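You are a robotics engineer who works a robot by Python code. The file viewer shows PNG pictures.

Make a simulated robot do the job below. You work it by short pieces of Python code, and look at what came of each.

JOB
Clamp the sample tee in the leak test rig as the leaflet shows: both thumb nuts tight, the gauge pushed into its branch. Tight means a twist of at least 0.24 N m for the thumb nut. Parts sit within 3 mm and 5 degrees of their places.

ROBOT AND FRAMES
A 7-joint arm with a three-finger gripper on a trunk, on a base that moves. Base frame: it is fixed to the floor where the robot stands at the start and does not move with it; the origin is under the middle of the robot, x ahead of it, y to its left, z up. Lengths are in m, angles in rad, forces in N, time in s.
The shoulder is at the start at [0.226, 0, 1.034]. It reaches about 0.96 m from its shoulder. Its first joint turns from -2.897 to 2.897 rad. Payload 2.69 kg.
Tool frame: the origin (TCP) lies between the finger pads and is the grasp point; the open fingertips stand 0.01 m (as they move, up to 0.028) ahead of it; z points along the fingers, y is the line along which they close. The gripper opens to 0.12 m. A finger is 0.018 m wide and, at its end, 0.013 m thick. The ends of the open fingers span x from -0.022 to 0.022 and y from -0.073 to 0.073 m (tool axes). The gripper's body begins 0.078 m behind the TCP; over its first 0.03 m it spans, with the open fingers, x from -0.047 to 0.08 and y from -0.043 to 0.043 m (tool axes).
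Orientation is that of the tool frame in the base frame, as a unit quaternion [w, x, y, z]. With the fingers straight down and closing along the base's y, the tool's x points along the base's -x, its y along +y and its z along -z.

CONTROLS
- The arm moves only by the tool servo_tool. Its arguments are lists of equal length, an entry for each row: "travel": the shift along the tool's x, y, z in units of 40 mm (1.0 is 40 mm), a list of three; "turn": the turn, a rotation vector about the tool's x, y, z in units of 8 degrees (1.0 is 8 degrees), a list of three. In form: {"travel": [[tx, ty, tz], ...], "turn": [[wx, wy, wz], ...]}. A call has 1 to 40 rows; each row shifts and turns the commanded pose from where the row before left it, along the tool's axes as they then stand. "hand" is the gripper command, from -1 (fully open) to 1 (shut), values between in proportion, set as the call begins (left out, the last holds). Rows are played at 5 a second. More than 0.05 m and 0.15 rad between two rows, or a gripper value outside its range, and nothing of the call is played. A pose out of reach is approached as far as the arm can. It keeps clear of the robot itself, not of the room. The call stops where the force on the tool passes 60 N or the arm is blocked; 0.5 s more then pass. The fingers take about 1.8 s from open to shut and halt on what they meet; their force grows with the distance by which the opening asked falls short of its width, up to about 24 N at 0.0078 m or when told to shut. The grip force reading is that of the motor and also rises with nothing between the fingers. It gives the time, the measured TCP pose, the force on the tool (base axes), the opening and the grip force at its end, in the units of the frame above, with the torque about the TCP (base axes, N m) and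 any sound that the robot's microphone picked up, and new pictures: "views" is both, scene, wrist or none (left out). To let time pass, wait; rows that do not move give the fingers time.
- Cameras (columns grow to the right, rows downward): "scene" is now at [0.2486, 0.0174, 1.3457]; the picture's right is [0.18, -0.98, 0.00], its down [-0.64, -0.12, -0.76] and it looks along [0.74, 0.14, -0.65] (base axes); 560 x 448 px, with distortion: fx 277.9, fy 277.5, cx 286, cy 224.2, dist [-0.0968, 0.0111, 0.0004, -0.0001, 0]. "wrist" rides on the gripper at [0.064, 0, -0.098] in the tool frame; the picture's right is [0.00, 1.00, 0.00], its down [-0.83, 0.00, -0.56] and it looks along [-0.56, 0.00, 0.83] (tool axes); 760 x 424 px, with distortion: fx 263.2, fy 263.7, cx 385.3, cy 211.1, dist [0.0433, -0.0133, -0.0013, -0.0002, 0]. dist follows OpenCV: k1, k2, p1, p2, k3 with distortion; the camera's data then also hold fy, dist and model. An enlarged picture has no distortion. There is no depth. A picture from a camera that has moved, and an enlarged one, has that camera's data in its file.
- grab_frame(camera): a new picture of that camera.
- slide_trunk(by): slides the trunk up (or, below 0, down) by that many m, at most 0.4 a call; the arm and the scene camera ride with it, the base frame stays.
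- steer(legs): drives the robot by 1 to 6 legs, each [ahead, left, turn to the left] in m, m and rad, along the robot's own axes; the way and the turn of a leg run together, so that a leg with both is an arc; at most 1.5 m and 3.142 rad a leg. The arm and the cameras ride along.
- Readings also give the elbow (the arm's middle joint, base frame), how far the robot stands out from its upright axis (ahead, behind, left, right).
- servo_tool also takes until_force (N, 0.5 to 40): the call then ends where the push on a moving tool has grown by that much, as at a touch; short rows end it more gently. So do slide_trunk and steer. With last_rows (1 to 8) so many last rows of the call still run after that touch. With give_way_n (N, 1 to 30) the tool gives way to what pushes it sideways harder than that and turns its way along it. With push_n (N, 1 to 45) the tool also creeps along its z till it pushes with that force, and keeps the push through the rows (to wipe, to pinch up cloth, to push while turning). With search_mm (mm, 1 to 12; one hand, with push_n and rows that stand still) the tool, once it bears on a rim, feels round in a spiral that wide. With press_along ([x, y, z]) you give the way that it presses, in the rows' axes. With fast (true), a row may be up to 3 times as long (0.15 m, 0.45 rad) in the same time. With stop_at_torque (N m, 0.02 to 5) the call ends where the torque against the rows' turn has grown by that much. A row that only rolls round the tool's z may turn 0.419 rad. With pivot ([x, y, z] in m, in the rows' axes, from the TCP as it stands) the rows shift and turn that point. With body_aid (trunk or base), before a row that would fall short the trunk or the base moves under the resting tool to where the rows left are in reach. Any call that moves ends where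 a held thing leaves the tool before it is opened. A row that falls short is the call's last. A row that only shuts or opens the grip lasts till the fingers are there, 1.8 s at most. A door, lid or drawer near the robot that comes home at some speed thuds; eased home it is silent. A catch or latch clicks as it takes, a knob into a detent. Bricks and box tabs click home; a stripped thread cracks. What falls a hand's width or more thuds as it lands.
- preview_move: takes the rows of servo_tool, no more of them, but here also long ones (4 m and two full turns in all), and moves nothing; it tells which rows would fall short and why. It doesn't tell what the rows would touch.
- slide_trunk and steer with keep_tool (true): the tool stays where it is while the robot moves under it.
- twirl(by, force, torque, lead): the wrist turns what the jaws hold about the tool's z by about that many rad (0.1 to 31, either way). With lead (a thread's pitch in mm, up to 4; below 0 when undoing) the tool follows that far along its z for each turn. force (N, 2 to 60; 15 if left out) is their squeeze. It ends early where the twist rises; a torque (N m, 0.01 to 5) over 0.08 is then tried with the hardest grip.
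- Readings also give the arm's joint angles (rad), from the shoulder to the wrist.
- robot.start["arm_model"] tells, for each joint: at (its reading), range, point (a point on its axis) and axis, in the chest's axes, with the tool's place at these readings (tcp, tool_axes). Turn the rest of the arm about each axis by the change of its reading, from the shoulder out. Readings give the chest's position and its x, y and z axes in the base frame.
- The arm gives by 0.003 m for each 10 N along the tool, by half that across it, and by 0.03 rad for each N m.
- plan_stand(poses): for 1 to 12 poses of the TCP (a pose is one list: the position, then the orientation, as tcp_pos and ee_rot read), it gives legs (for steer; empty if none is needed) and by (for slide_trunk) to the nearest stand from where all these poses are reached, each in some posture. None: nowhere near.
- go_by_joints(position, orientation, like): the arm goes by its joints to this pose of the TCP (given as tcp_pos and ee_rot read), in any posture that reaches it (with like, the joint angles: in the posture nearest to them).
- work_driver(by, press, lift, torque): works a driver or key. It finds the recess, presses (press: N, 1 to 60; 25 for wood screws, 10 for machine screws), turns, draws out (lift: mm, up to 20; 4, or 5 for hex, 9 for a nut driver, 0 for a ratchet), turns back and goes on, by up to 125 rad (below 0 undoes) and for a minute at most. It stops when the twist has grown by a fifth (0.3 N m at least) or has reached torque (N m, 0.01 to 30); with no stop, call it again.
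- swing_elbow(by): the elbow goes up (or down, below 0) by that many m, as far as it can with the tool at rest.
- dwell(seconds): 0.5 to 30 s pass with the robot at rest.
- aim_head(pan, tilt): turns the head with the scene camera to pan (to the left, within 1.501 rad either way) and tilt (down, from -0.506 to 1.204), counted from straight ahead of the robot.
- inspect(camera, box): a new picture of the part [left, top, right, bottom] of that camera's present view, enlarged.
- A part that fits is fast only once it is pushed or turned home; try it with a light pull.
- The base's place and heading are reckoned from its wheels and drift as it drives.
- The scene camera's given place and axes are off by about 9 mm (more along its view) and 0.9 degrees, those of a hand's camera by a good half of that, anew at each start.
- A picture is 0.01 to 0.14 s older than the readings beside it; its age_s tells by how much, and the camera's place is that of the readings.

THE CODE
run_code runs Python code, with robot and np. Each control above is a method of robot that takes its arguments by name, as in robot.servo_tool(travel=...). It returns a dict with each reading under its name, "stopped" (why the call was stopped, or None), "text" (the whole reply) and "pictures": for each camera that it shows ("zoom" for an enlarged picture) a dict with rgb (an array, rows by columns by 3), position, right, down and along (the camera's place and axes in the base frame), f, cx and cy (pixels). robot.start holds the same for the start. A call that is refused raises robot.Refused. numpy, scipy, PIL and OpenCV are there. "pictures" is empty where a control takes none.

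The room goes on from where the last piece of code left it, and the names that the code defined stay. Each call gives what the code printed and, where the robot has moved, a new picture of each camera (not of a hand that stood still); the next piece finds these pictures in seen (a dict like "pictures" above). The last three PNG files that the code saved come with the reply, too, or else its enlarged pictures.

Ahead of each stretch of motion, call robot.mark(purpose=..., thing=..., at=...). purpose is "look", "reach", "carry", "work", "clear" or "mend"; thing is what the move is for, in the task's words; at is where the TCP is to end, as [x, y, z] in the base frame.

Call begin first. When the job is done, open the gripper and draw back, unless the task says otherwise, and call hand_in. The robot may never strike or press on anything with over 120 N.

Request:
begin()

```text
The code runs in /workdir/runs/start0.
t: 0.0
tcp_pos: [0.3386, -0.4162, 0.9991]
ee_rot: [0.0, 0.001, 1.0, 0.0]
ft_force: [0.4, -0.5, -0.2]
ft_torque: [0.0, 0.02, 0.02]
finger_gap: 0.1201
gripper_force: 0.1
joint angles: [0.384, 1.658, 1.093, 1.902, 1.314, 1.988, 0.78]
elbow: [0.5452, -0.1626, 1.0823]
trunk travel left (down, up): [-0.611, 0.002]
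robot x, y, heading: [0.001, -0.0016, 0.001]
stands out: [0.616, 0.306, 0.306, 0.497]
chest position: [0.1254, -0.0007, 1.0332]
chest axes: [[1.0, 0.0, 0.0], [0.0, 1.0, 0.0], [0.0, 0.0, 1.0]]
head pan, tilt: [0.185, 0.71]
at 0 s; pictures: scene, wrist
```

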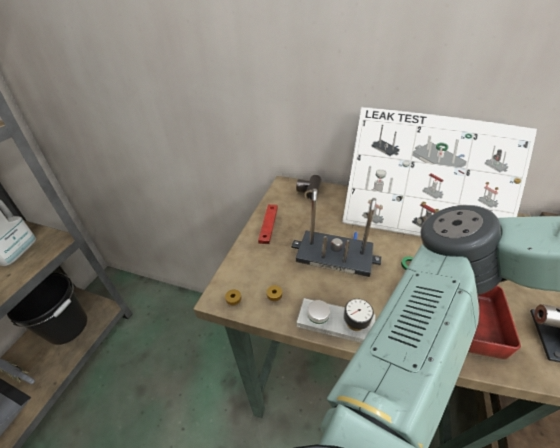

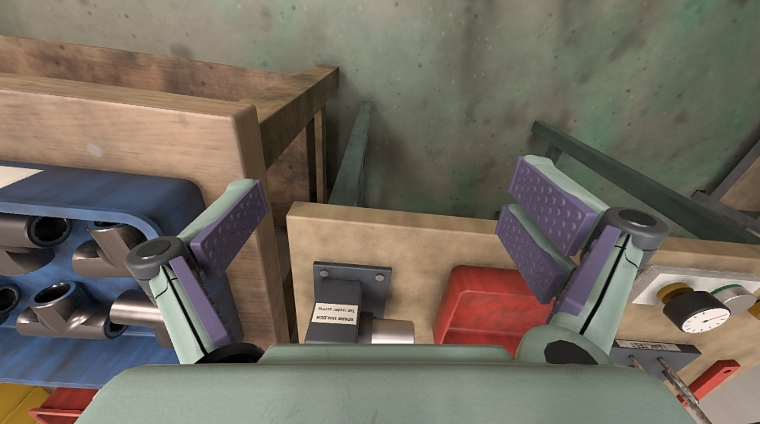

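```python
import json
print({k:(v if k not in('pictures',) else None) for k,v in robot.start.items()})
from PIL import Image
def save(p,name):
    Image.fromarray(np.asarray(p['rgb']).astype(np.uint8)).save(name)
r=robot.inspect(camera='scene',box=[340,100,540,240]); save(r['pictures']['zoom'],'a.png')
print({k:v for k,v in r['pictures']['zoom'].items() if k!='rgb'}, r['pictures']['zoom']['rgb'].shape)
r=robot.inspect(camera='scene',box=[200,165,420,345]); save(r['pictures']['zoom'],'b.png')
```

```text
{'stopped': None, 'text': 't: 0.0\ntcp_pos: [0.3386, -0.4162, 0.9991]\nee_rot: [0.0, 0.001, 1.0, 0.0]\nft_force: [0.4, -0.5, -0.2]\nft_torque: [0.0, 0.02, 0.02]\nfinger_gap: 0.1201\ngripper_force: 0.1\njoint angles: [0.384, 1.658, 1.093, 1.902, 1.314, 1.988, 0.78]\nelbow: [0.5452, -0.1626, 1.0823]\ntrunk travel left (down, up): [-0.611, 0.002]\nrobot x, y, heading: [0.001, -0.0016, 0.001]\nstands out: [0.616, 0.306, 0.306, 0.497]\nchest position: [0.1254, -0.0007, 1.0332]\nchest axes: [[1.0, 0.0, 0.0], [0.0, 1.0, 0.0], [0.0, 0.0, 1.0]]\nhead pan, tilt: [0.185, 0.71]', 't': 0.0, 'tcp_pos': [0.3386, -0.4162, 0.9991], 'ee_rot': [0.0, 0.001, 1.0, 0.0], 'ft_force': [0.4, -0.5, -0.2], 'ft_torque': [0.0, 0.02, 0.02], 'finger_gap': 0.1201, 'gripper_force': 0.1, 'joint angles': [0.384, 1.658, 1.093, 1.902, 1.314, 1.988, 0.78], 'elbow': [0.5452, -0.1626, 1.0823], 'trunk travel left (down, up)': [-0.611, 0.002], 'robot x, y, heading': [0.001, -0.0016, 0.001], 'stands out': [0.616, 0.306, 0.306, 0.497], 'chest position': [0.1254, -0.0007, 1.0332], 'chest axes': [[1.0, 0.0, 0.0], [0.0, 1.0, 0.0], [0.0, 0.0, 1.0]], 'head pan, tilt': [0.185, 0.71], 'pictures': None, 'arm_model': {'at': [0.38362, 1.65754, 1.0931, 1.90293, 1.31441, 1.9881, 0.77946], 'range': [[-2.86234, 2.86234], [-1.15192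, 2.16421], [-2.56563, 2.56563], [0.03491, 2.56563], [-2.86234, 2.86234], [-2.00713, 2.00713], [-3.00197, 3.00197]], 'point': [[0.1, 0.0, 0.1], [0.1, 0.0, 0.0], [0.1998, -0.0403, 0.0094], [0.4196, -0.1627, 0.0473], [0.3712, -0.2585, 0.1021], [0.212, -0.4159, 0.2012], [0.212, -0.4159, 0.1312]], 'axis': [[0.0, 0.0, -1.0], [-0.3742, -0.9273, 0.0], [0.9238, -0.3728, 0.0866], [-0.1007, -0.4551, -0.8847], [-0.6503, -0.6429, 0.4047], [0.7029, -0.7113, -0.0007], [0.0, 0.0009, -1.0]], 'slides': [False, False, False, False, False, False, False], 'tcp': [0.212, -0.4157, -0.0342], 'tool_axes': [[-1.0, 0.0, 0.0], [0.0, 1.0, 0.0009], [0.0, 0.0009, -1.0]]}}
{'position': array([0.2486, 0.0174, 1.3457]), 'right': array([ 0.1841, -0.9829,  0.    ]), 'down': array([-0.6411, -0.1201, -0.758 ]), 'along': array([ 0.745 ,  0.1395, -0.6523]), 'f': 675.1, 'cx': -131.9, 'cy': 371.3, 'age_s': 0.019} (445, 560, 3)
at 0 s; pictures: a.png, b.png
```

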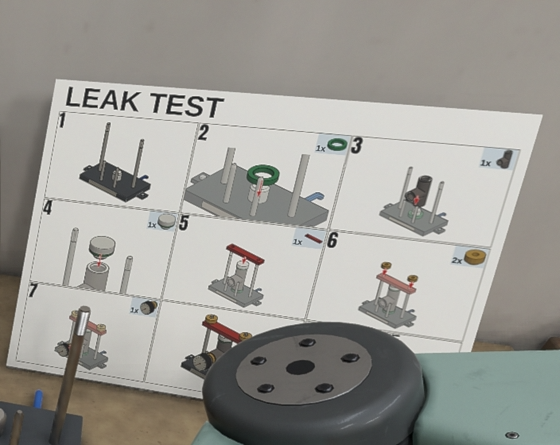

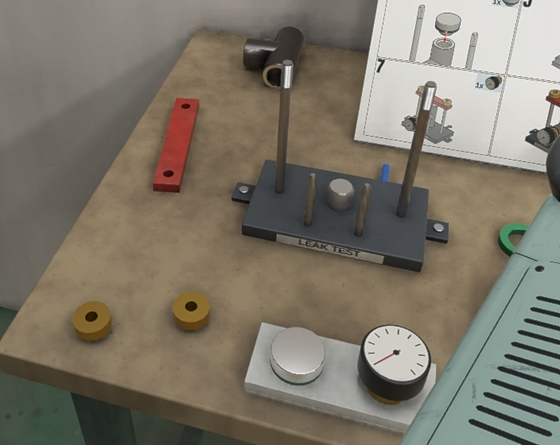

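```python
def zoom(box,name,cam='scene'):
    r=robot.inspect(camera=cam,box=box); p=r['pictures']['zoom']; save(p,name); return p
def montage(boxes,name,cam='scene'):
    ims=[robot.inspect(camera=cam,box=b)['pictures']['zoom']['rgb'] for b in boxes]
    H=max(i.shape[0] for i in ims); W=max(i.shape[1] for i in ims)
    n=len(ims); c=2; rr=(n+1)//2
    M=np.zeros((rr*H,c*W,3),np.uint8)
    for k,i in enumerate(ims): M[(k//2)*H:(k//2)*H+i.shape[0],(k%2)*W:(k%2)*W+i.shape[1]]=i
    Image.fromarray(M).save(name)
montage([[355,115,420,167],[408,120,478,176],[465,128,535,184],[348,150,413,202]],'a.png')
montage([[402,157,467,209],[460,165,530,221],[342,184,407,236],[395,190,460,242]],'b.png')
```

```text
at 0 s; pictures: a.png, b.png
```

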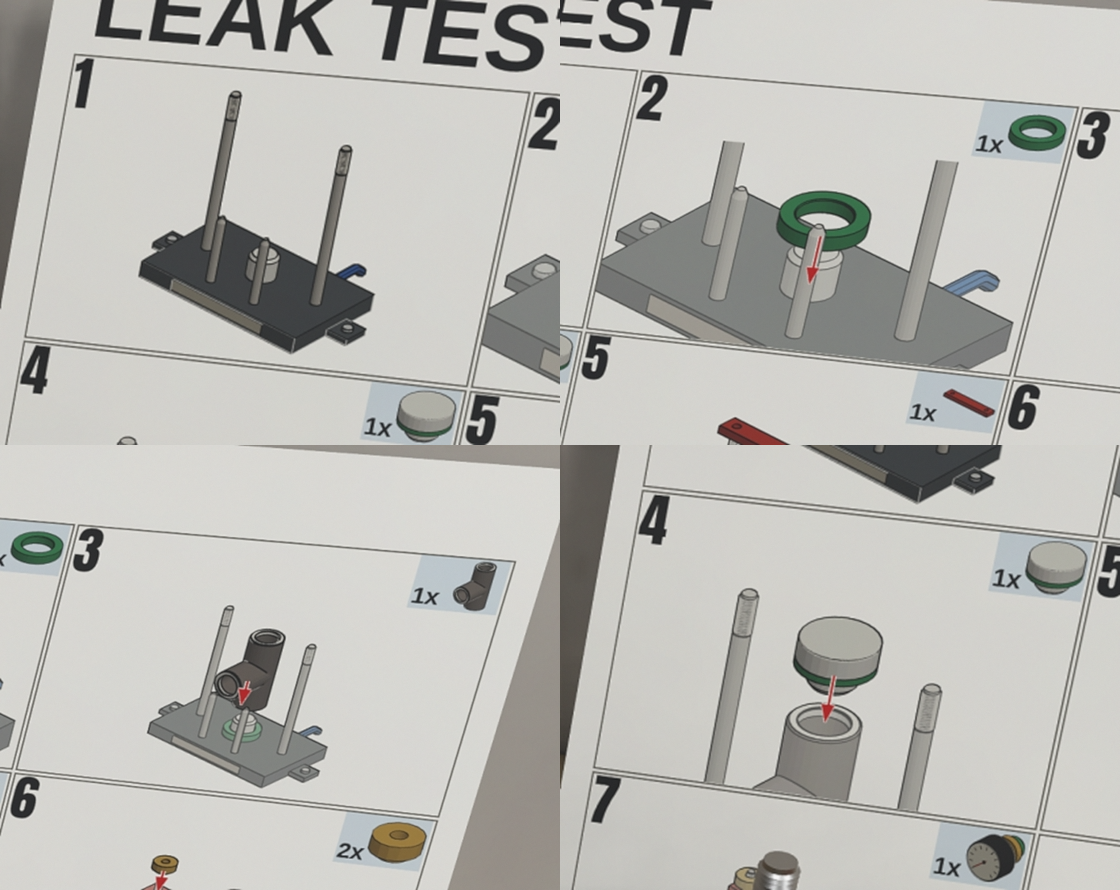

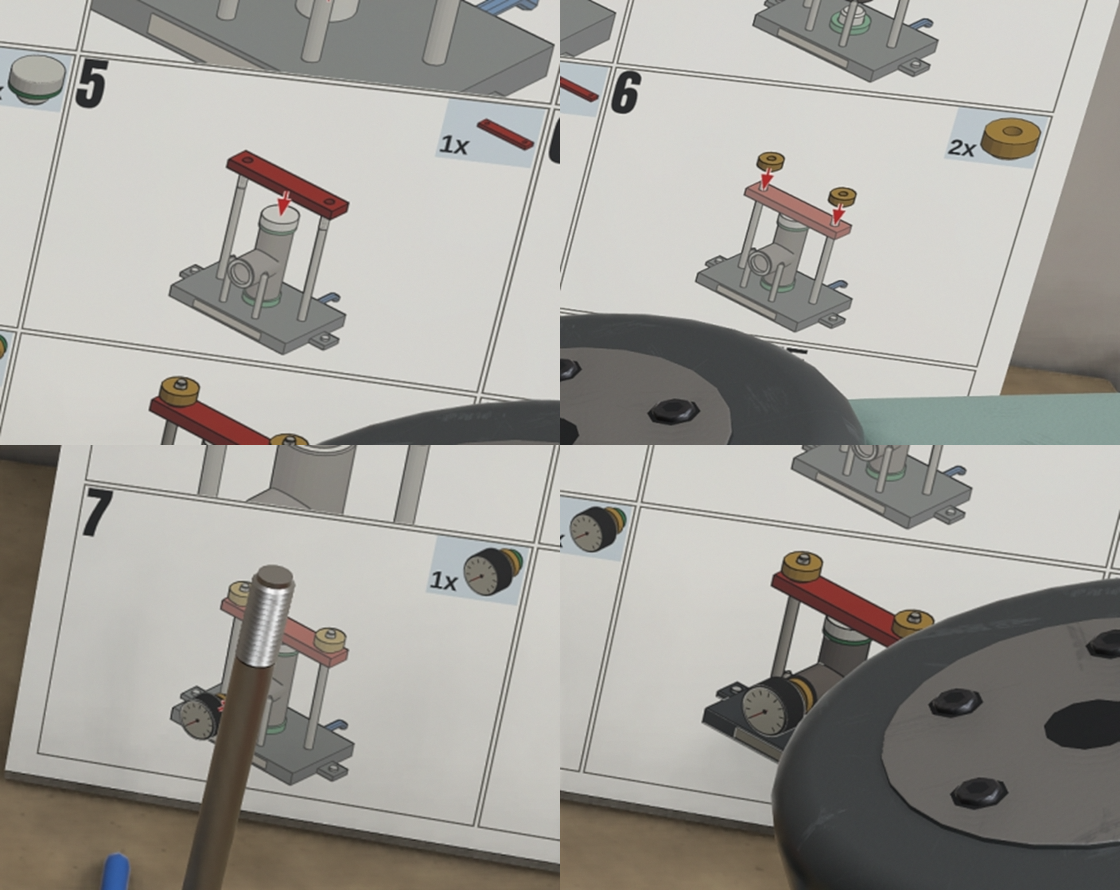

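```python
montage([[285,165,345,213],[280,205,390,293],[215,195,305,267],[290,280,385,356]],'a.png')
montage([[290,250,430,360],[600,250,760,400],[0,150,260,424],[420,240,620,400]],'b.png','wrist')
montage([[395,235,455,283],[440,260,560,380],[215,270,295,334],[0,150,230,400]],'c.png')
```

```text
at 0 s; pictures: a.png, b.png, c.png
```

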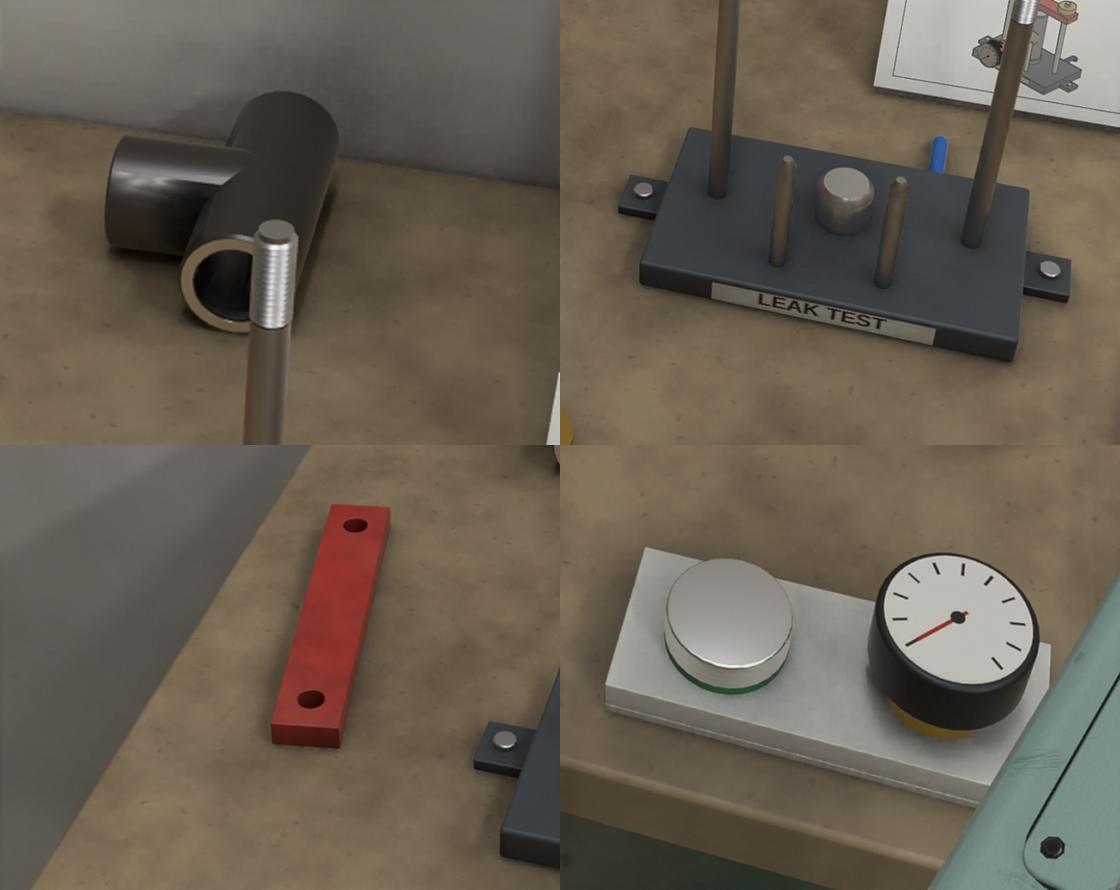

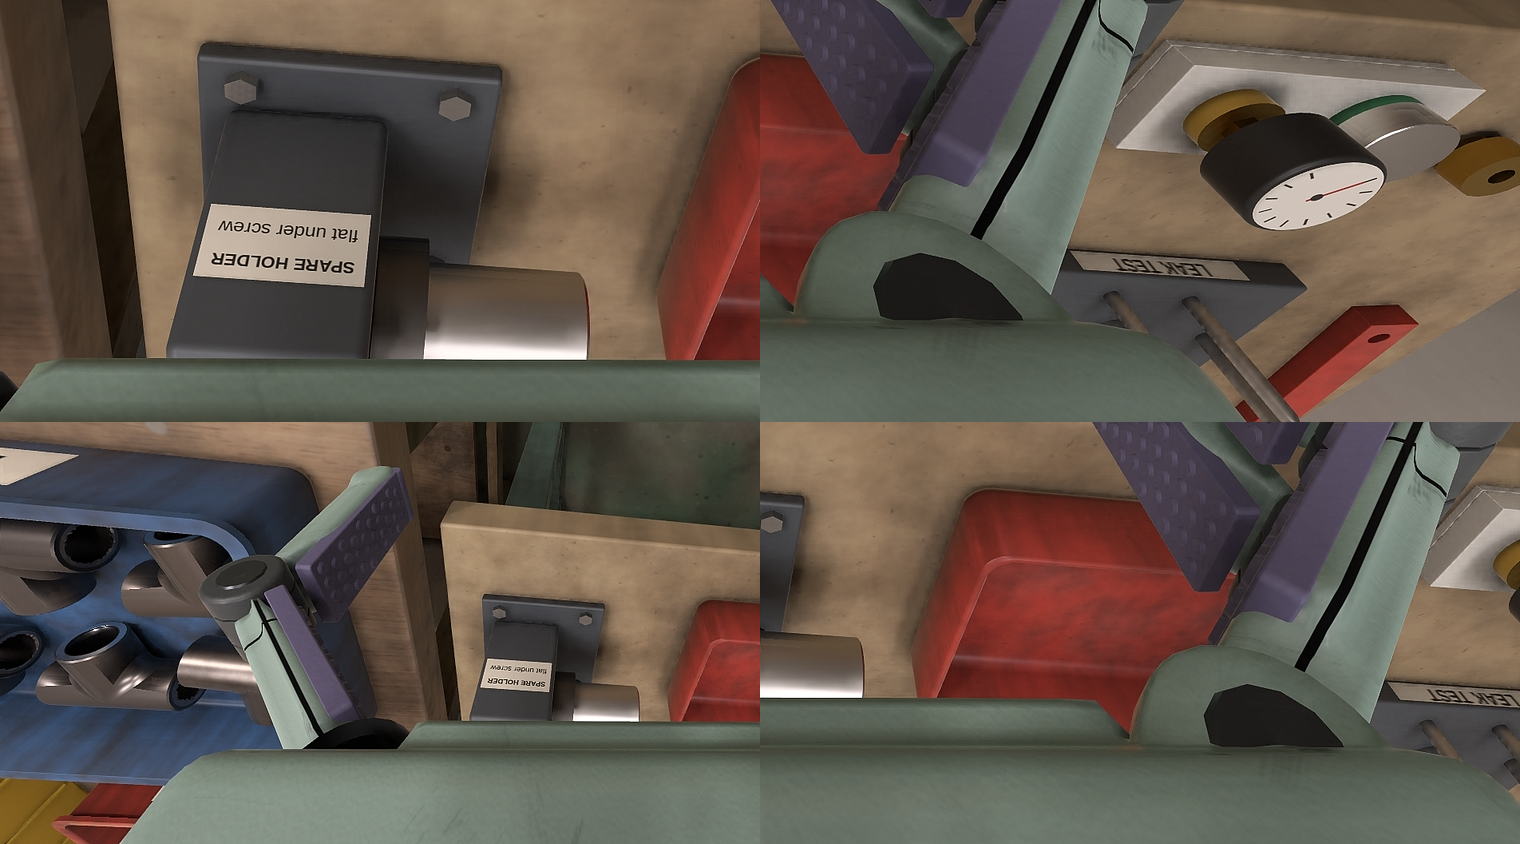

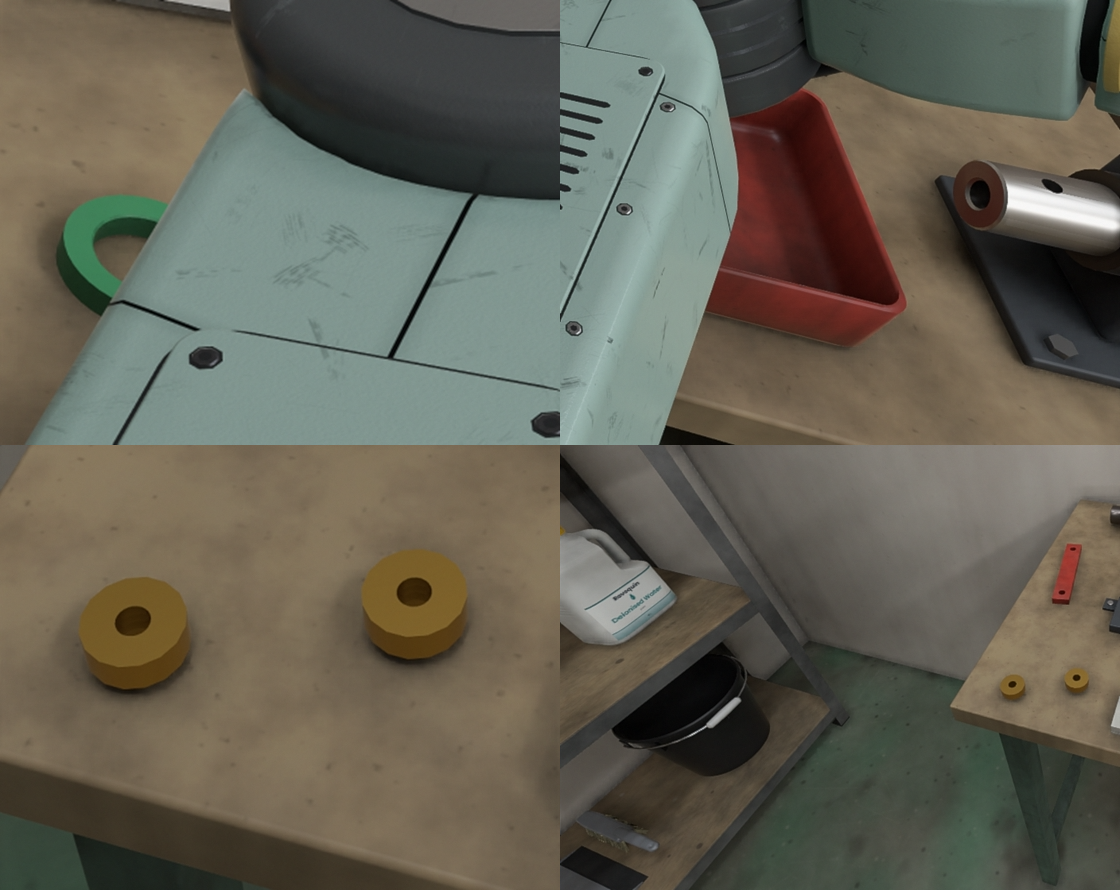

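```python
import cv2
from scipy.spatial.transform import Rotation as Rot, Slerp
np.set_printoptions(precision=4,suppress=True,linewidth=160)
def Z(box,cam='scene'): return robot.inspect(camera=cam,box=box)['pictures']['zoom']
def ray(p,u,v):
    if 'dist' in p and p['dist'] is not None:
        K=np.array([[p['f'],0,p['cx']],[0,p.get('fy',p['f']),p['cy']],[0,0,1.]])
        x,y=cv2.undistortPoints(np.array([[[u,v]]],float),K,np.array(p['dist'],float))[0,0]
    else: x,y=(u-p['cx'])/p['f'],(v-p['cy'])/p['f']
    d=np.array(p['along'])+x*np.array(p['right'])+y*np.array(p['down'])
    return np.array(p['position'],float),d/np.linalg.norm(d)
def onz(p,u,v,z):
    o,d=ray(p,u,v); return o+d*(z-o[2])/d[2]
def tri(*rays):
    A=np.zeros((3,3));b=np.zeros(3)
    for o,d in rays:
        M=np.eye(3)-np.outer(d,d);A+=M;b+=M@o
    x=np.linalg.solve(A,b)
    return x,[round(float(np.linalg.norm(np.cross(x-o,d))),4) for o,d in rays]
def proj(p,X):
    X=np.atleast_2d(X)-np.array(p['position'])
    c=np.stack([X@np.array(p['right']),X@np.array(p['down']),X@np.array(p['along'])],1)
    if 'dist' in p and p['dist'] is not None:
        K=np.array([[p['f'],0,p['cx']],[0,p.get('fy',p['f']),p['cy']],[0,0,1.]])
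        return cv2.projectPoints(c,np.zeros(3),np.zeros(3),K,np.array(p['dist'],float))[0][:,0]
    return np.stack([p['f']*c[:,0]/c[:,2]+p['cx'],p['f']*c[:,1]/c[:,2]+p['cy']],1)
S0={k:Z(b) for k,b in dict(g=[290,280,385,356],bar=[215,195,305,267],nut=[215,270,295,334],rig=[280,205,390,293],tee=[285,165,345,213],seal=[395,235,455,283],r=[440,260,560,380]).items()}
W0={k:Z(b,'wrist') for k,b in dict(g=[600,250,760,400],h=[290,250,430,360]).items()}
print({k:v for k,v in robot.start['pictures']['wrist'].items() if k!='rgb'})
print('gauge',tri(ray(S0['g'],398,172),ray(W0['g'],556,198)))
print('barhole',tri(ray(S0['bar'],311,254),ray(W0['g'],619,338)))
print('nut',tri(ray(S0['nut'],414,147),ray(W0['g'],741,177)))
print('bolt',tri(ray(S0['r'],502,345),ray(W0['h'],455,107)))
print('pin base L',tri(ray(S0['rig'],218,261),ray(W0['g'],430,303)))
print('pin base R',tri(ray(S0['rig'],323,283),ray(W0['g'],351,298)))
```

```text
{'position': array([ 0.2721, -0.4175,  1.0983]), 'right': array([-0.0052,  1.    ,  0.0028]), 'down': array([0.8307, 0.0028, 0.5566]), 'along': array([ 0.5566,  0.0053, -0.8307]), 'f': 263.2, 'cx': 385.3, 'cy': 211.1, 'fy': 263.7, 'dist': array([ 0.0433, -0.0133, -0.0013, -0.0002,  0.    ]), 'model': 'radial', 'age_s': 0.014}
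gauge (array([ 0.5372, -0.0617,  0.9165]), [0.0023, 0.0023])
barhole (array([0.745 , 0.1627, 0.8681]), [0.0045, 0.0045])
nut (array([0.5822, 0.1022, 0.8722]), [0.0046, 0.0046])
bolt (array([ 0.5116, -0.4233,  0.8855]), [0.0026, 0.0026])
pin base L (array([0.6924, 0.0113, 0.8755]), [0.0035, 0.0035])
pin base R (array([ 0.6866, -0.0365,  0.8761]), [0.0032, 0.0032])
at 0 s; pictures: 030_zoom.png, 031_zoom.png, 032_zoom.png
```

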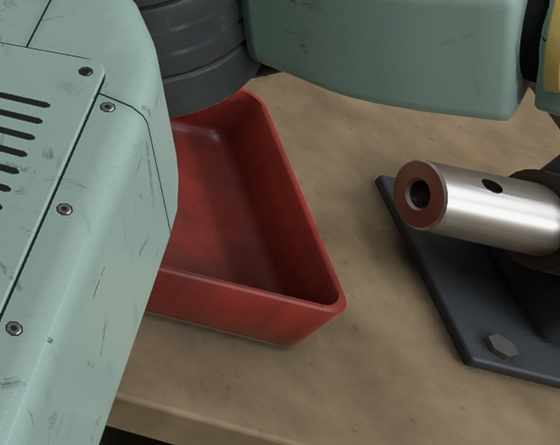

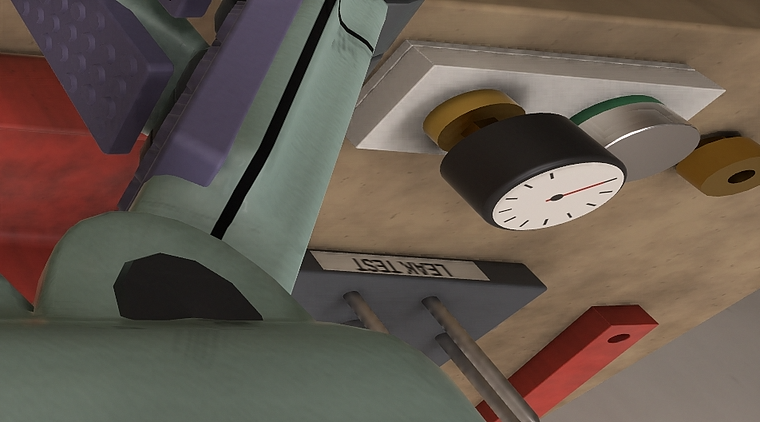

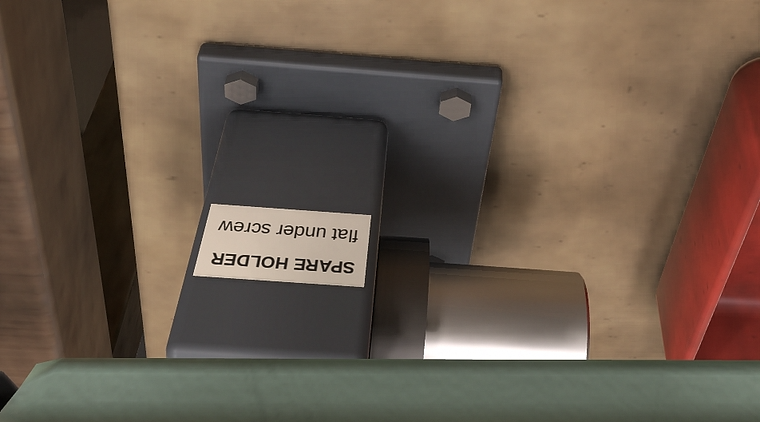

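```python
zt=0.86
p=S0['rig']
for n,(u,v,z) in dict(FL=(80,262,.876),FR=(458,340,.876),BL=(130,128,.876),BR=(469,189,.876),FLb=(81,282,.86),FRb=(453,360,.86),studL=(158,193,.876),studR=(411,242,.876),pinL=(218,261,.876),pinR=(323,283,.876),spig=(284,215,.876)).items(): print(n,onz(p,u,v,z))
def height(p,u,v,xy):
    o,d=ray(p,u,v); t=((np.array(xy)-o[:2])@d[:2])/(d[:2]@d[:2]); return o+t*d
print('spig top',height(p,286,184,onz(p,284,215,.876)[:2]))
print('pin top',height(p,229,159,onz(p,218,261,.876)[:2]))
print('stud top',height(S0['tee'],276,232,onz(p,158,193,.876)[:2]))
p=S0['tee']
for n,(u,v,z) in dict(near=(233,286,.877),far=(287,135,.877),br=(115,192,.877),nl=(182,286,.877)).items(): print(n,onz(p,u,v,z))
p=S0['bar']
for n,(u,v,z) in dict(h1=(311,254,.87),h2=(355,80,.87),c1=(272,280,.87),c2=(340,284,.87),c3=(331,61,.87),c4=(390,63,.87),b1=(272,298,.86)).items(): print(n,onz(p,u,v,z))
p=S0['nut']
for n,(u,v,z) in dict(n1=(414,147,.872),n2=(133,176,.872),n1l=(362,147,.872),n1r=(467,147,.872)).items(): print(n,onz(p,u,v,z))
p=S0['seal']
for n,(u,v,z) in dict(c=(130,250,.866),l=(63,240,.866)).items(): print(n,onz(p,u,v,z))
p=S0['g']
for n,(u,v,z) in dict(cap=(169,168,.895),capl=(106,168,.895),g=(398,172,.9165),gl=(315,172,.9165),edge1=(0,312,.86),edge2=(370,400,.86)).items(): print(n,onz(p,u,v,z))
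p=robot.start['pictures']['scene']
for n,(u,v,z) in dict(tFL=(195,308,.86),tBL=(276,177,.86),leafBL=(343,222,.86),leafB=(420,234,.86)).items(): print(n,onz(p,u,v,z))
```

```text
FL [0.6751 0.0747 0.876 ]
FR [ 0.6603 -0.0935  0.876 ]
BL [0.7704 0.0642 0.876 ]
BR [ 0.7568 -0.1031  0.876 ]
FLb [0.6773 0.0742 0.86  ]
FRb [ 0.6624 -0.0946  0.86  ]
studL [0.7263 0.0447 0.876 ]
studR [ 0.7158 -0.0747  0.876 ]
pinL [0.6874 0.0126 0.876 ]
pinR [ 0.6827 -0.0351  0.876 ]
spig [ 0.7226 -0.0158  0.876 ]
spig top [ 0.7227 -0.0143  0.8962]
pin top [0.6874 0.0135 0.94  ]
stud top [0.7262 0.0471 1.0297]
near [0.9235 0.0717 0.877 ]
far [1.0178 0.0641 0.877 ]
br [0.971  0.1173 0.877 ]
nl [0.9204 0.0877 0.877 ]
h1 [0.7369 0.1628 0.87  ]
h2 [0.8542 0.171  0.87  ]
c1 [0.7192 0.1745 0.87  ]
c2 [0.722  0.1471 0.87  ]
c3 [0.8664 0.1853 0.87  ]
c4 [0.8699 0.1579 0.87  ]
b1 [0.719  0.1751 0.86  ]
n1 [0.5769 0.1031 0.872 ]
n2 [0.5513 0.1834 0.872 ]
n1l [0.574  0.1186 0.872 ]
n1r [0.5798 0.0873 0.872 ]
c [ 0.7142 -0.1865  0.866 ]
l [ 0.7146 -0.1694  0.866 ]
cap [0.5365 0.0096 0.895 ]
capl [0.5326 0.03   0.895 ]
g [ 0.5345 -0.0608  0.9165]
gl [ 0.5297 -0.0352  0.9165]
edge1 [0.4952 0.0586 0.86  ]
edge2 [ 0.4882 -0.0611  0.86  ]
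tFL [0.5153 0.2536 0.86  ]
tBL [1.0359 0.1989 0.86  ]
leafBL [ 0.8409 -0.0292  0.86  ]
leafB [ 0.8294 -0.2327  0.86  ]
at 0 s; pictures: none, as the robot has not moved
```

```python
def q2R(q): return Rot.from_quat([q[1],q[2],q[3],q[0]])
def R2q(R):
    q=R.as_quat(); return [float(q[3]),float(q[0]),float(q[1]),float(q[2])]
last=dict(robot.start)
def upd(r,pr=True):
    global last
    if 'tcp_pos' in r: last=r
    if pr: print('t',r.get('t'),'tcp',r.get('tcp_pos'),'q',r.get('ee_rot'),'F',r.get('ft_force'),'T',r.get('ft_torque'),'gap',r.get('finger_gap'),'gf',r.get('gripper_force'),'\n  j',r.get('joint angles'),'elb',r.get('elbow'),'stop',r.get('stopped'), [l for l in r['text'].split('\n') if l.split(':')[0] not in ('t','tcp_pos','ee_rot','ft_force','ft_torque','finger_gap','gripper_force','joint angles','elbow','trunk travel left (down, up)','robot x, y, heading','stands out','chest position','chest axes','head pan, tilt')])
    return r
def pose(): return np.array(last['tcp_pos'],float),q2R(last['ee_rot'])
RD=Rot.from_matrix(np.diag([-1.,1,-1]))
def down(yaw_deg): return Rot.from_euler('z',yaw_deg,degrees=True)*RD
def hand(op): return float(np.clip(1-2*op/0.12,-1,1))
def path(wps,step=0.035,astep=0.11,start=None,blend=0.04,ease=True):
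    """poses along waypoints, corners rounded, eased at both ends"""
    p0,R0=start if start else pose()
    P=[p0]+[np.array(w[0],float) for w in wps]; Rs=[R0]
    for w in wps: Rs.append(w[1] if w[1] is not None else Rs[-1])
    L=[max(np.linalg.norm(P[i+1]-P[i])/step,(Rs[i].inv()*Rs[i+1]).magnitude()/astep,1e-4) for i in range(len(wps))]
    s=np.r_[0,np.cumsum(L)]; sl=Slerp(s,Rot.concatenate(Rs)); P=np.array(P)
    def at(t):
        w=min(blend/step,t,s[-1]-t) if len(wps)>1 else 0
        ts=np.clip(t+np.linspace(-w,w,9),0,s[-1])
        return np.array([np.interp(ts,s,P[:,k]).mean() for k in range(3)]),sl(ts).mean()
    n=max(1,int(np.ceil(s[-1])))
    while True:
        v=np.array([min(1,(i+1)/3,(n-i)/3) if ease else 1 for i in range(n)])
        if v.sum()>=s[-1]: break
        n+=1
    ts=np.cumsum(v)/v.sum()*s[-1]
    return [(p0,R0)]+[at(min(t,s[-1])) for t in ts]
def rows(ps):
    T=[];W=[]
    for (p0,R0),(p1,R1) in zip(ps[:-1],ps[1:]):
        T.append((R0.inv().apply(p1-p0)/0.04).tolist()); W.append(((R0.inv()*R1).as_rotvec()/np.radians(8)).tolist())
    return T,W
def prev(wps,**k):
    T,W=rows(path(wps,**k)); print(len(T),'rows'); r=robot.preview_move(travel=T,turn=W); print(r['text']); return r
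def go(wps,op=None,step=0.035,astep=0.11,blend=0.04,ease=True,still=0,**k):
    T,W=rows(path(wps,step,astep,blend=blend,ease=ease))
    T+= [[0,0,0]]*still; W+=[[0,0,0]]*still
    assert len(T)<=40,len(T)
    if op is not None: k['hand']=hand(op)
    return upd(robot.servo_tool(travel=T,turn=W,**k))
def grip(op,n=1,**k): return upd(robot.servo_tool(travel=[[0,0,0]]*n,turn=[[0,0,0]]*n,hand=hand(op),**k))
p=robot.start['pictures']['scene']
print('wall/floor',onz(p,105,266,0),onz(p,190,287,0))
print('leaflet top-left if x=.9',height(p,360,107,[0.9,-0.03]))
print('holder',tri(ray(S0['r'],415,232),ray(W0['h'],582,275)))
prev([([0.45,-0.31,1.05],down(-2)),([0.62,-0.2,1.05],down(-5))])
```

```text
wall/floor [1.153 1.396 0.   ] [1.1161 0.7615 0.    ]
leaflet top-left if x=.9 [ 0.9    -0.0293  1.1491]
holder (array([ 0.5488, -0.385 ,  0.9167]), [0.0021, 0.0021])
13 rows
every row is in reach
at 0 s; pictures: scene, wrist
```

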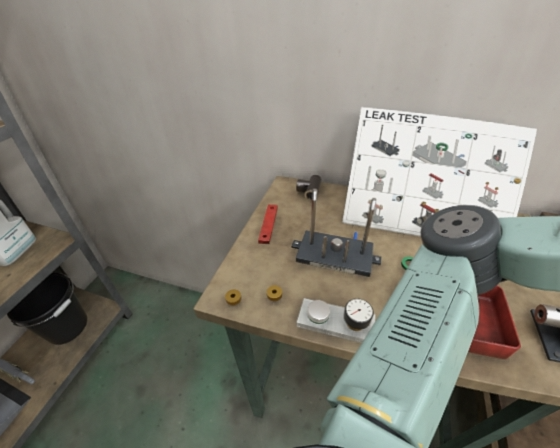

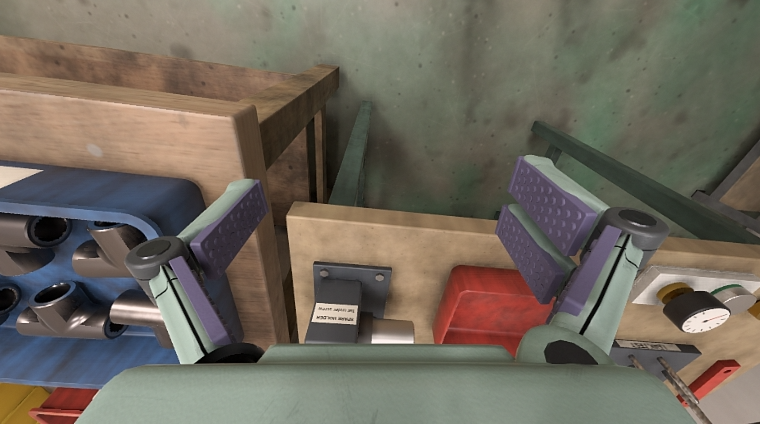

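```python
ST0=dict(robot.start)
robot.mark(purpose='reach',thing='green seal ring',at=[0.714,-0.187,0.889])
r=go([([0.47,-0.31,1.04],down(-2)),([0.65,-0.2,1.01],down(-5))],op=0.065)
```

```text
t 3.2 tcp [0.6488, -0.199, 1.0103] q [0.0, 0.042, 0.999, 0.0] F [-0.1, 0.2, -0.7] T [-0.02, -0.01, 0.03] gap 0.0647 gf 0.1 
  j [-0.494, 1.852, 1.246, 1.763, 1.222, 1.82, 1.866] elb [0.5434, 0.1321, 1.145] stop None ["joints allow a turn about the tool's z of: [1.047, -4.887]"]
at 3 s; pictures: scene, wrist
```

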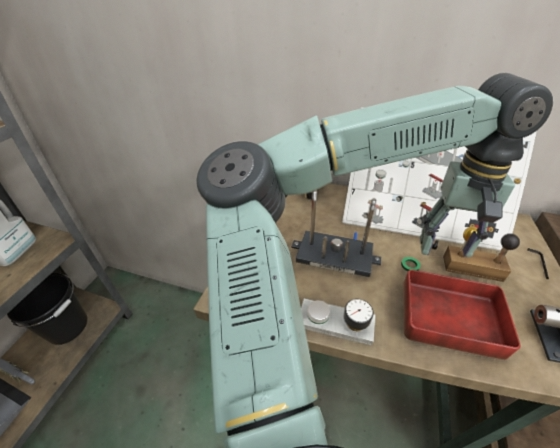

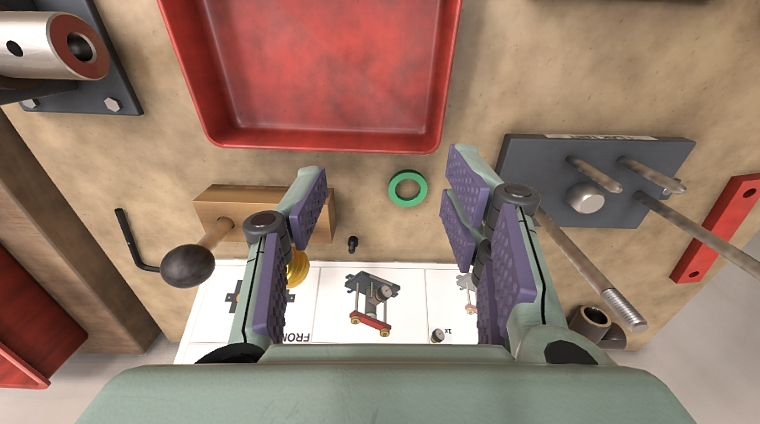

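```python
DB={}
def shots(tag,boxes,name,cam='wrist',c=2):
    ps=[]
    for k,b in enumerate(boxes):
        p=dict(Z(b,cam)); p['tcp']=np.array(last['tcp_pos']); p['q']=last['ee_rot']; p['cam']=cam; DB[f'{tag}{k}']=p; ps.append(p)
    ims=[p['rgb'] for p in ps]
    H=max(i.shape[0] for i in ims); W=max(i.shape[1] for i in ims)
    n=len(ims); c=min(c,n); rr=(n+c-1)//c
    M=np.zeros((rr*H,c*W,3),np.uint8)
    for k,i in enumerate(ims): M[(k//c)*H:(k//c)*H+i.shape[0],(k%c)*W:(k%c)*W+i.shape[1]]=i
    Image.fromarray(M).save(name); print(tag,'tile',W,H)
    return ps
shots('w1',[[180,240,400,363],[345,153,471,223],[490,120,710,243],[560,165,760,345]],'a.png')
shots('s1',[[400,130,560,258],[385,235,445,283],[410,195,510,275],[460,60,560,180]],'b.png','scene')
```

```text
w1 tile 760 422
s1 tile 560 445
at 3 s; pictures: a.png, b.png
```

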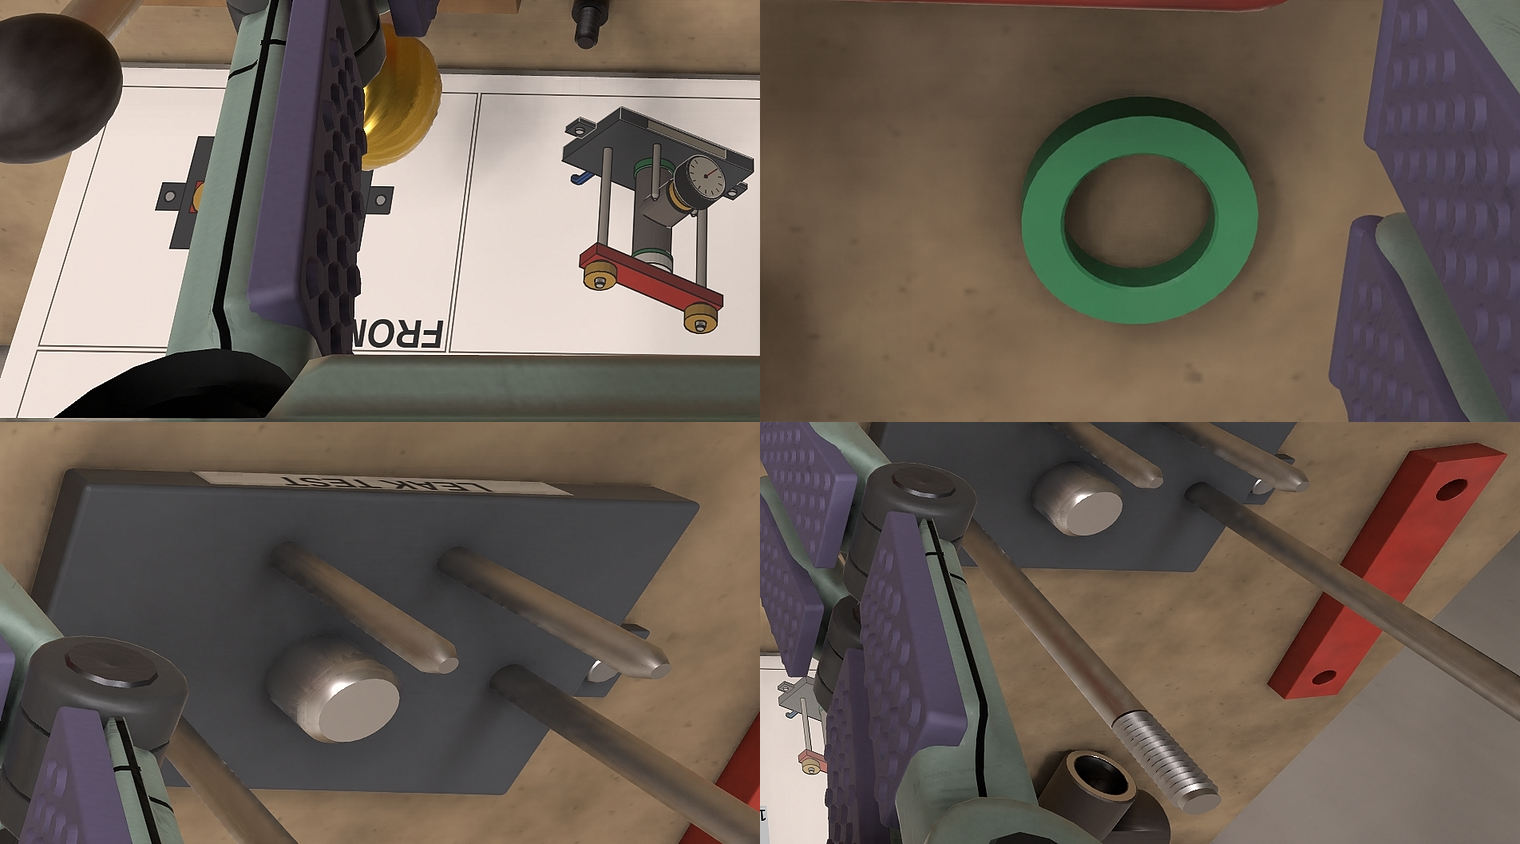

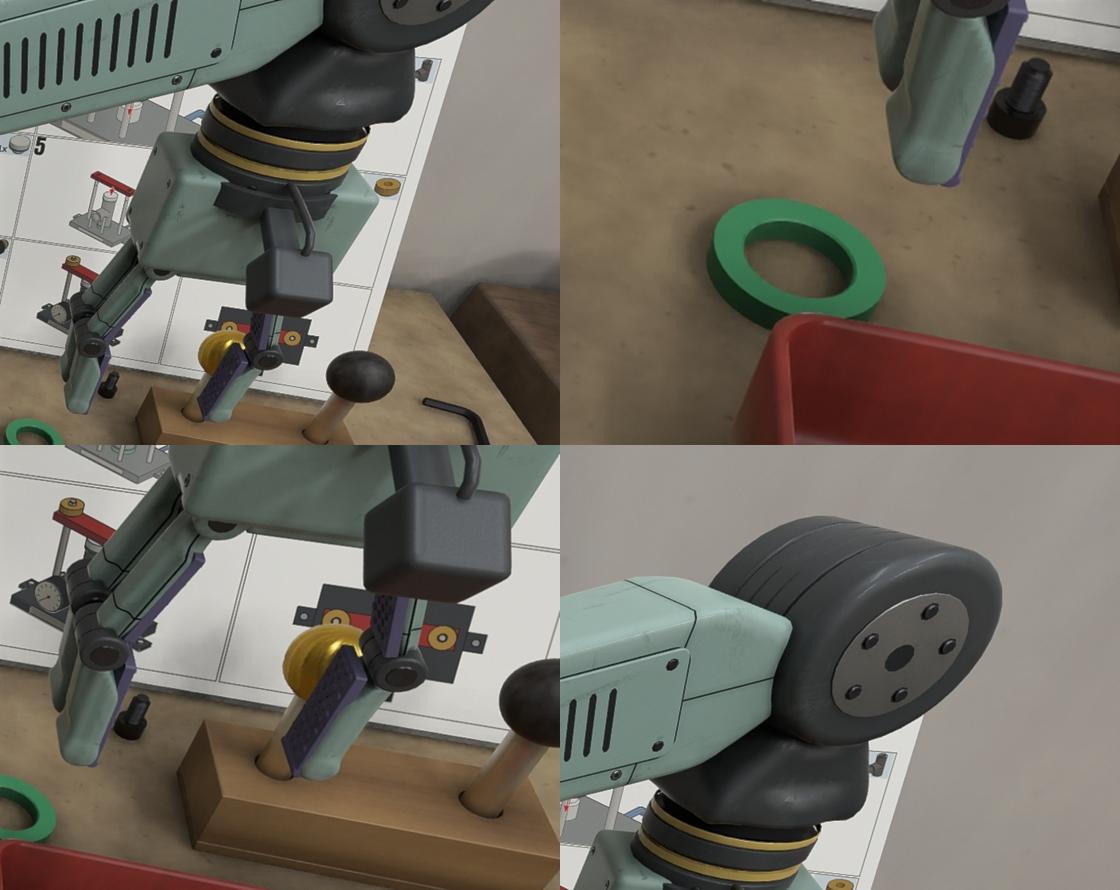

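```python
shots('f1',[[220,155,400,255],[390,135,570,235],[390,180,570,280],[10,60,150,138]],'a.png')
shots('s1b',[[342,184,407,236],[285,165,345,213],[520,335,560,367],[310,225,365,269]],'b.png','scene')
def toolcam(p):
    R=q2R(p['q']); return R.inv().apply(np.array(p['position'])-p['tcp']),R.inv().apply(np.array([p['right'],p['down'],p['along']]))
print(toolcam(DB['f10']))
for k in W0: W0[k]=dict(W0[k],tcp=np.array(ST0['tcp_pos']),q=ST0['ee_rot'],cam='wrist')
for k in S0: S0[k]=dict(S0[k],tcp=np.array(ST0['tcp_pos']),q=ST0['ee_rot'],cam='scene')
print(toolcam(W0['g']))
print(DB['s1b0']['position'],S0['g']['position'],last['chest position'],last['robot x, y, heading'])
```

```text
f1 tile 760 422
s1b tile 560 445
(array([ 0.0649, -0.0006, -0.0983]), array([[ 0.0043,  1.    , -0.0016],
       [-0.8315,  0.0028, -0.5555],
       [-0.5554,  0.0037,  0.8315]]))
(array([ 0.0665, -0.0014, -0.0992]), array([[ 0.0072,  1.    , -0.0028],
       [-0.8307,  0.0045, -0.5566],
       [-0.5566,  0.0064,  0.8307]]))
[0.2487 0.0174 1.3464] [0.2486 0.0174 1.3457] [0.1264, 0.0002, 1.0344] [0.001, -0.0016, 0.001]
at 3 s; pictures: a.png, b.png
```

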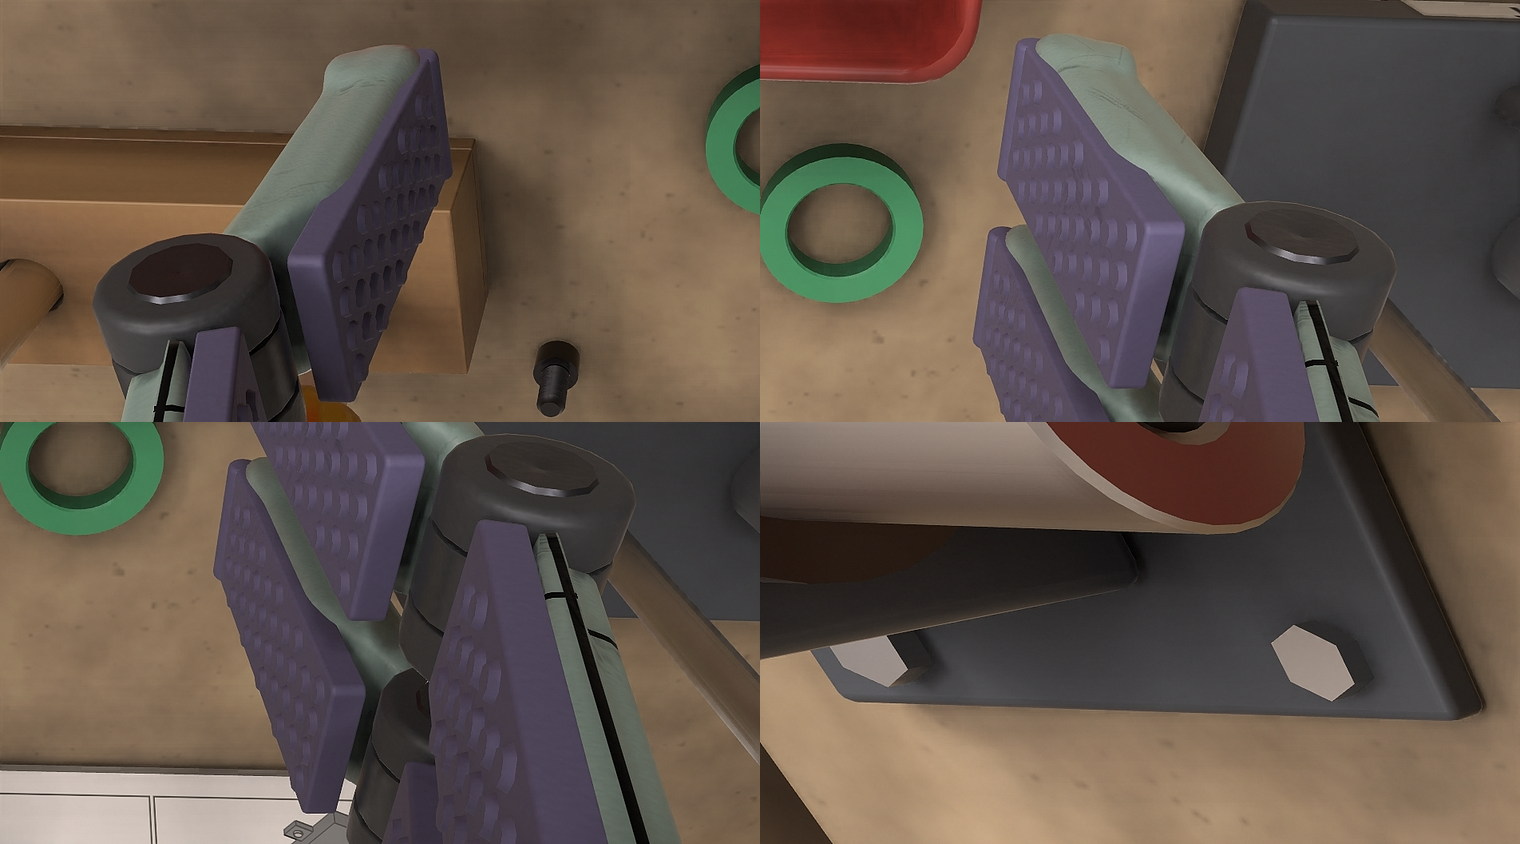

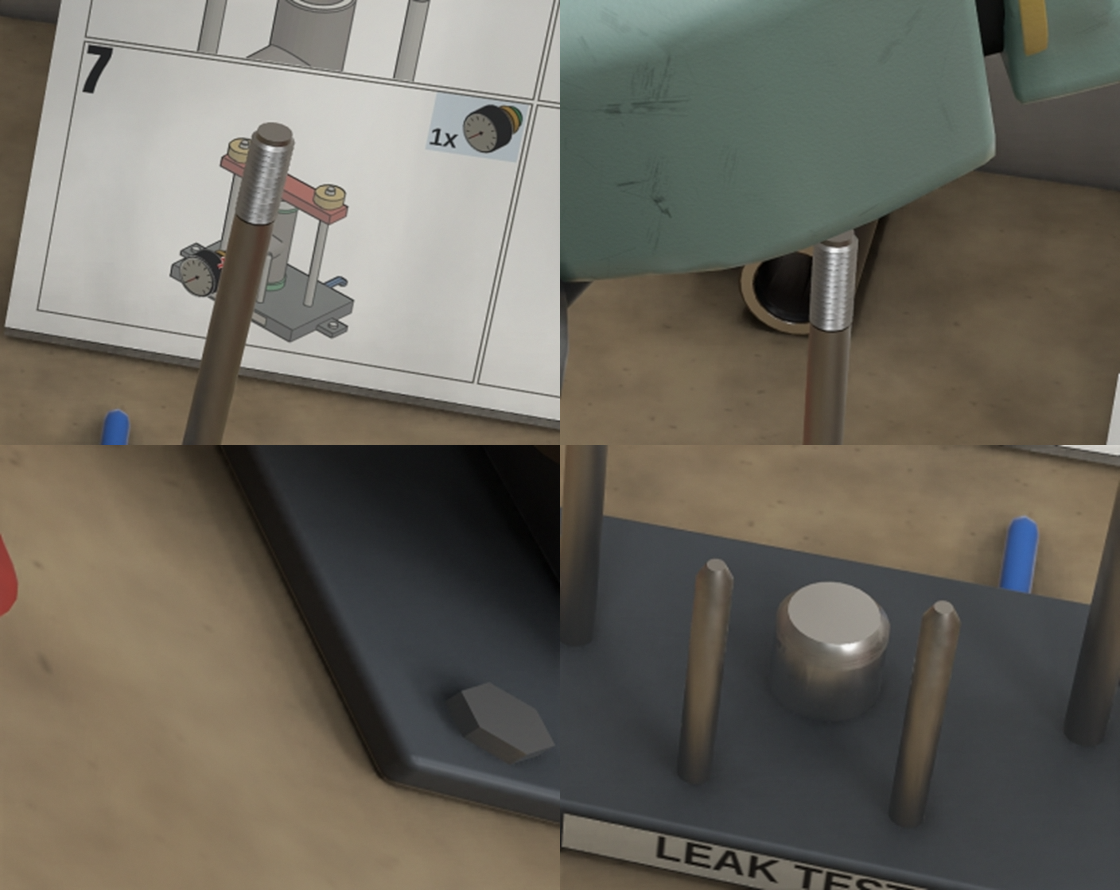

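```python
from scipy.optimize import least_squares
for k in W0: DB['W0'+k]=W0[k]
for k in S0: DB['S0'+k]=S0[k]
DB['W0']=dict(ST0['pictures']['wrist'],tcp=np.array(ST0['tcp_pos']),q=ST0['ee_rot'],cam='wrist')
im=DB['W0']['rgb']
a=cv2.resize(im[165:290,170:290],None,fx=6,fy=6,interpolation=cv2.INTER_CUBIC); b=cv2.resize(im[145:315,485:615],None,fx=6,fy=6,interpolation=cv2.INTER_CUBIC)
M=np.zeros((1020,1500,3),np.uint8); M[:750,:720]=a; M[:,720:]=b; Image.fromarray(M).save('a.png')
```

```text
at 3 s; pictures: a.png
```

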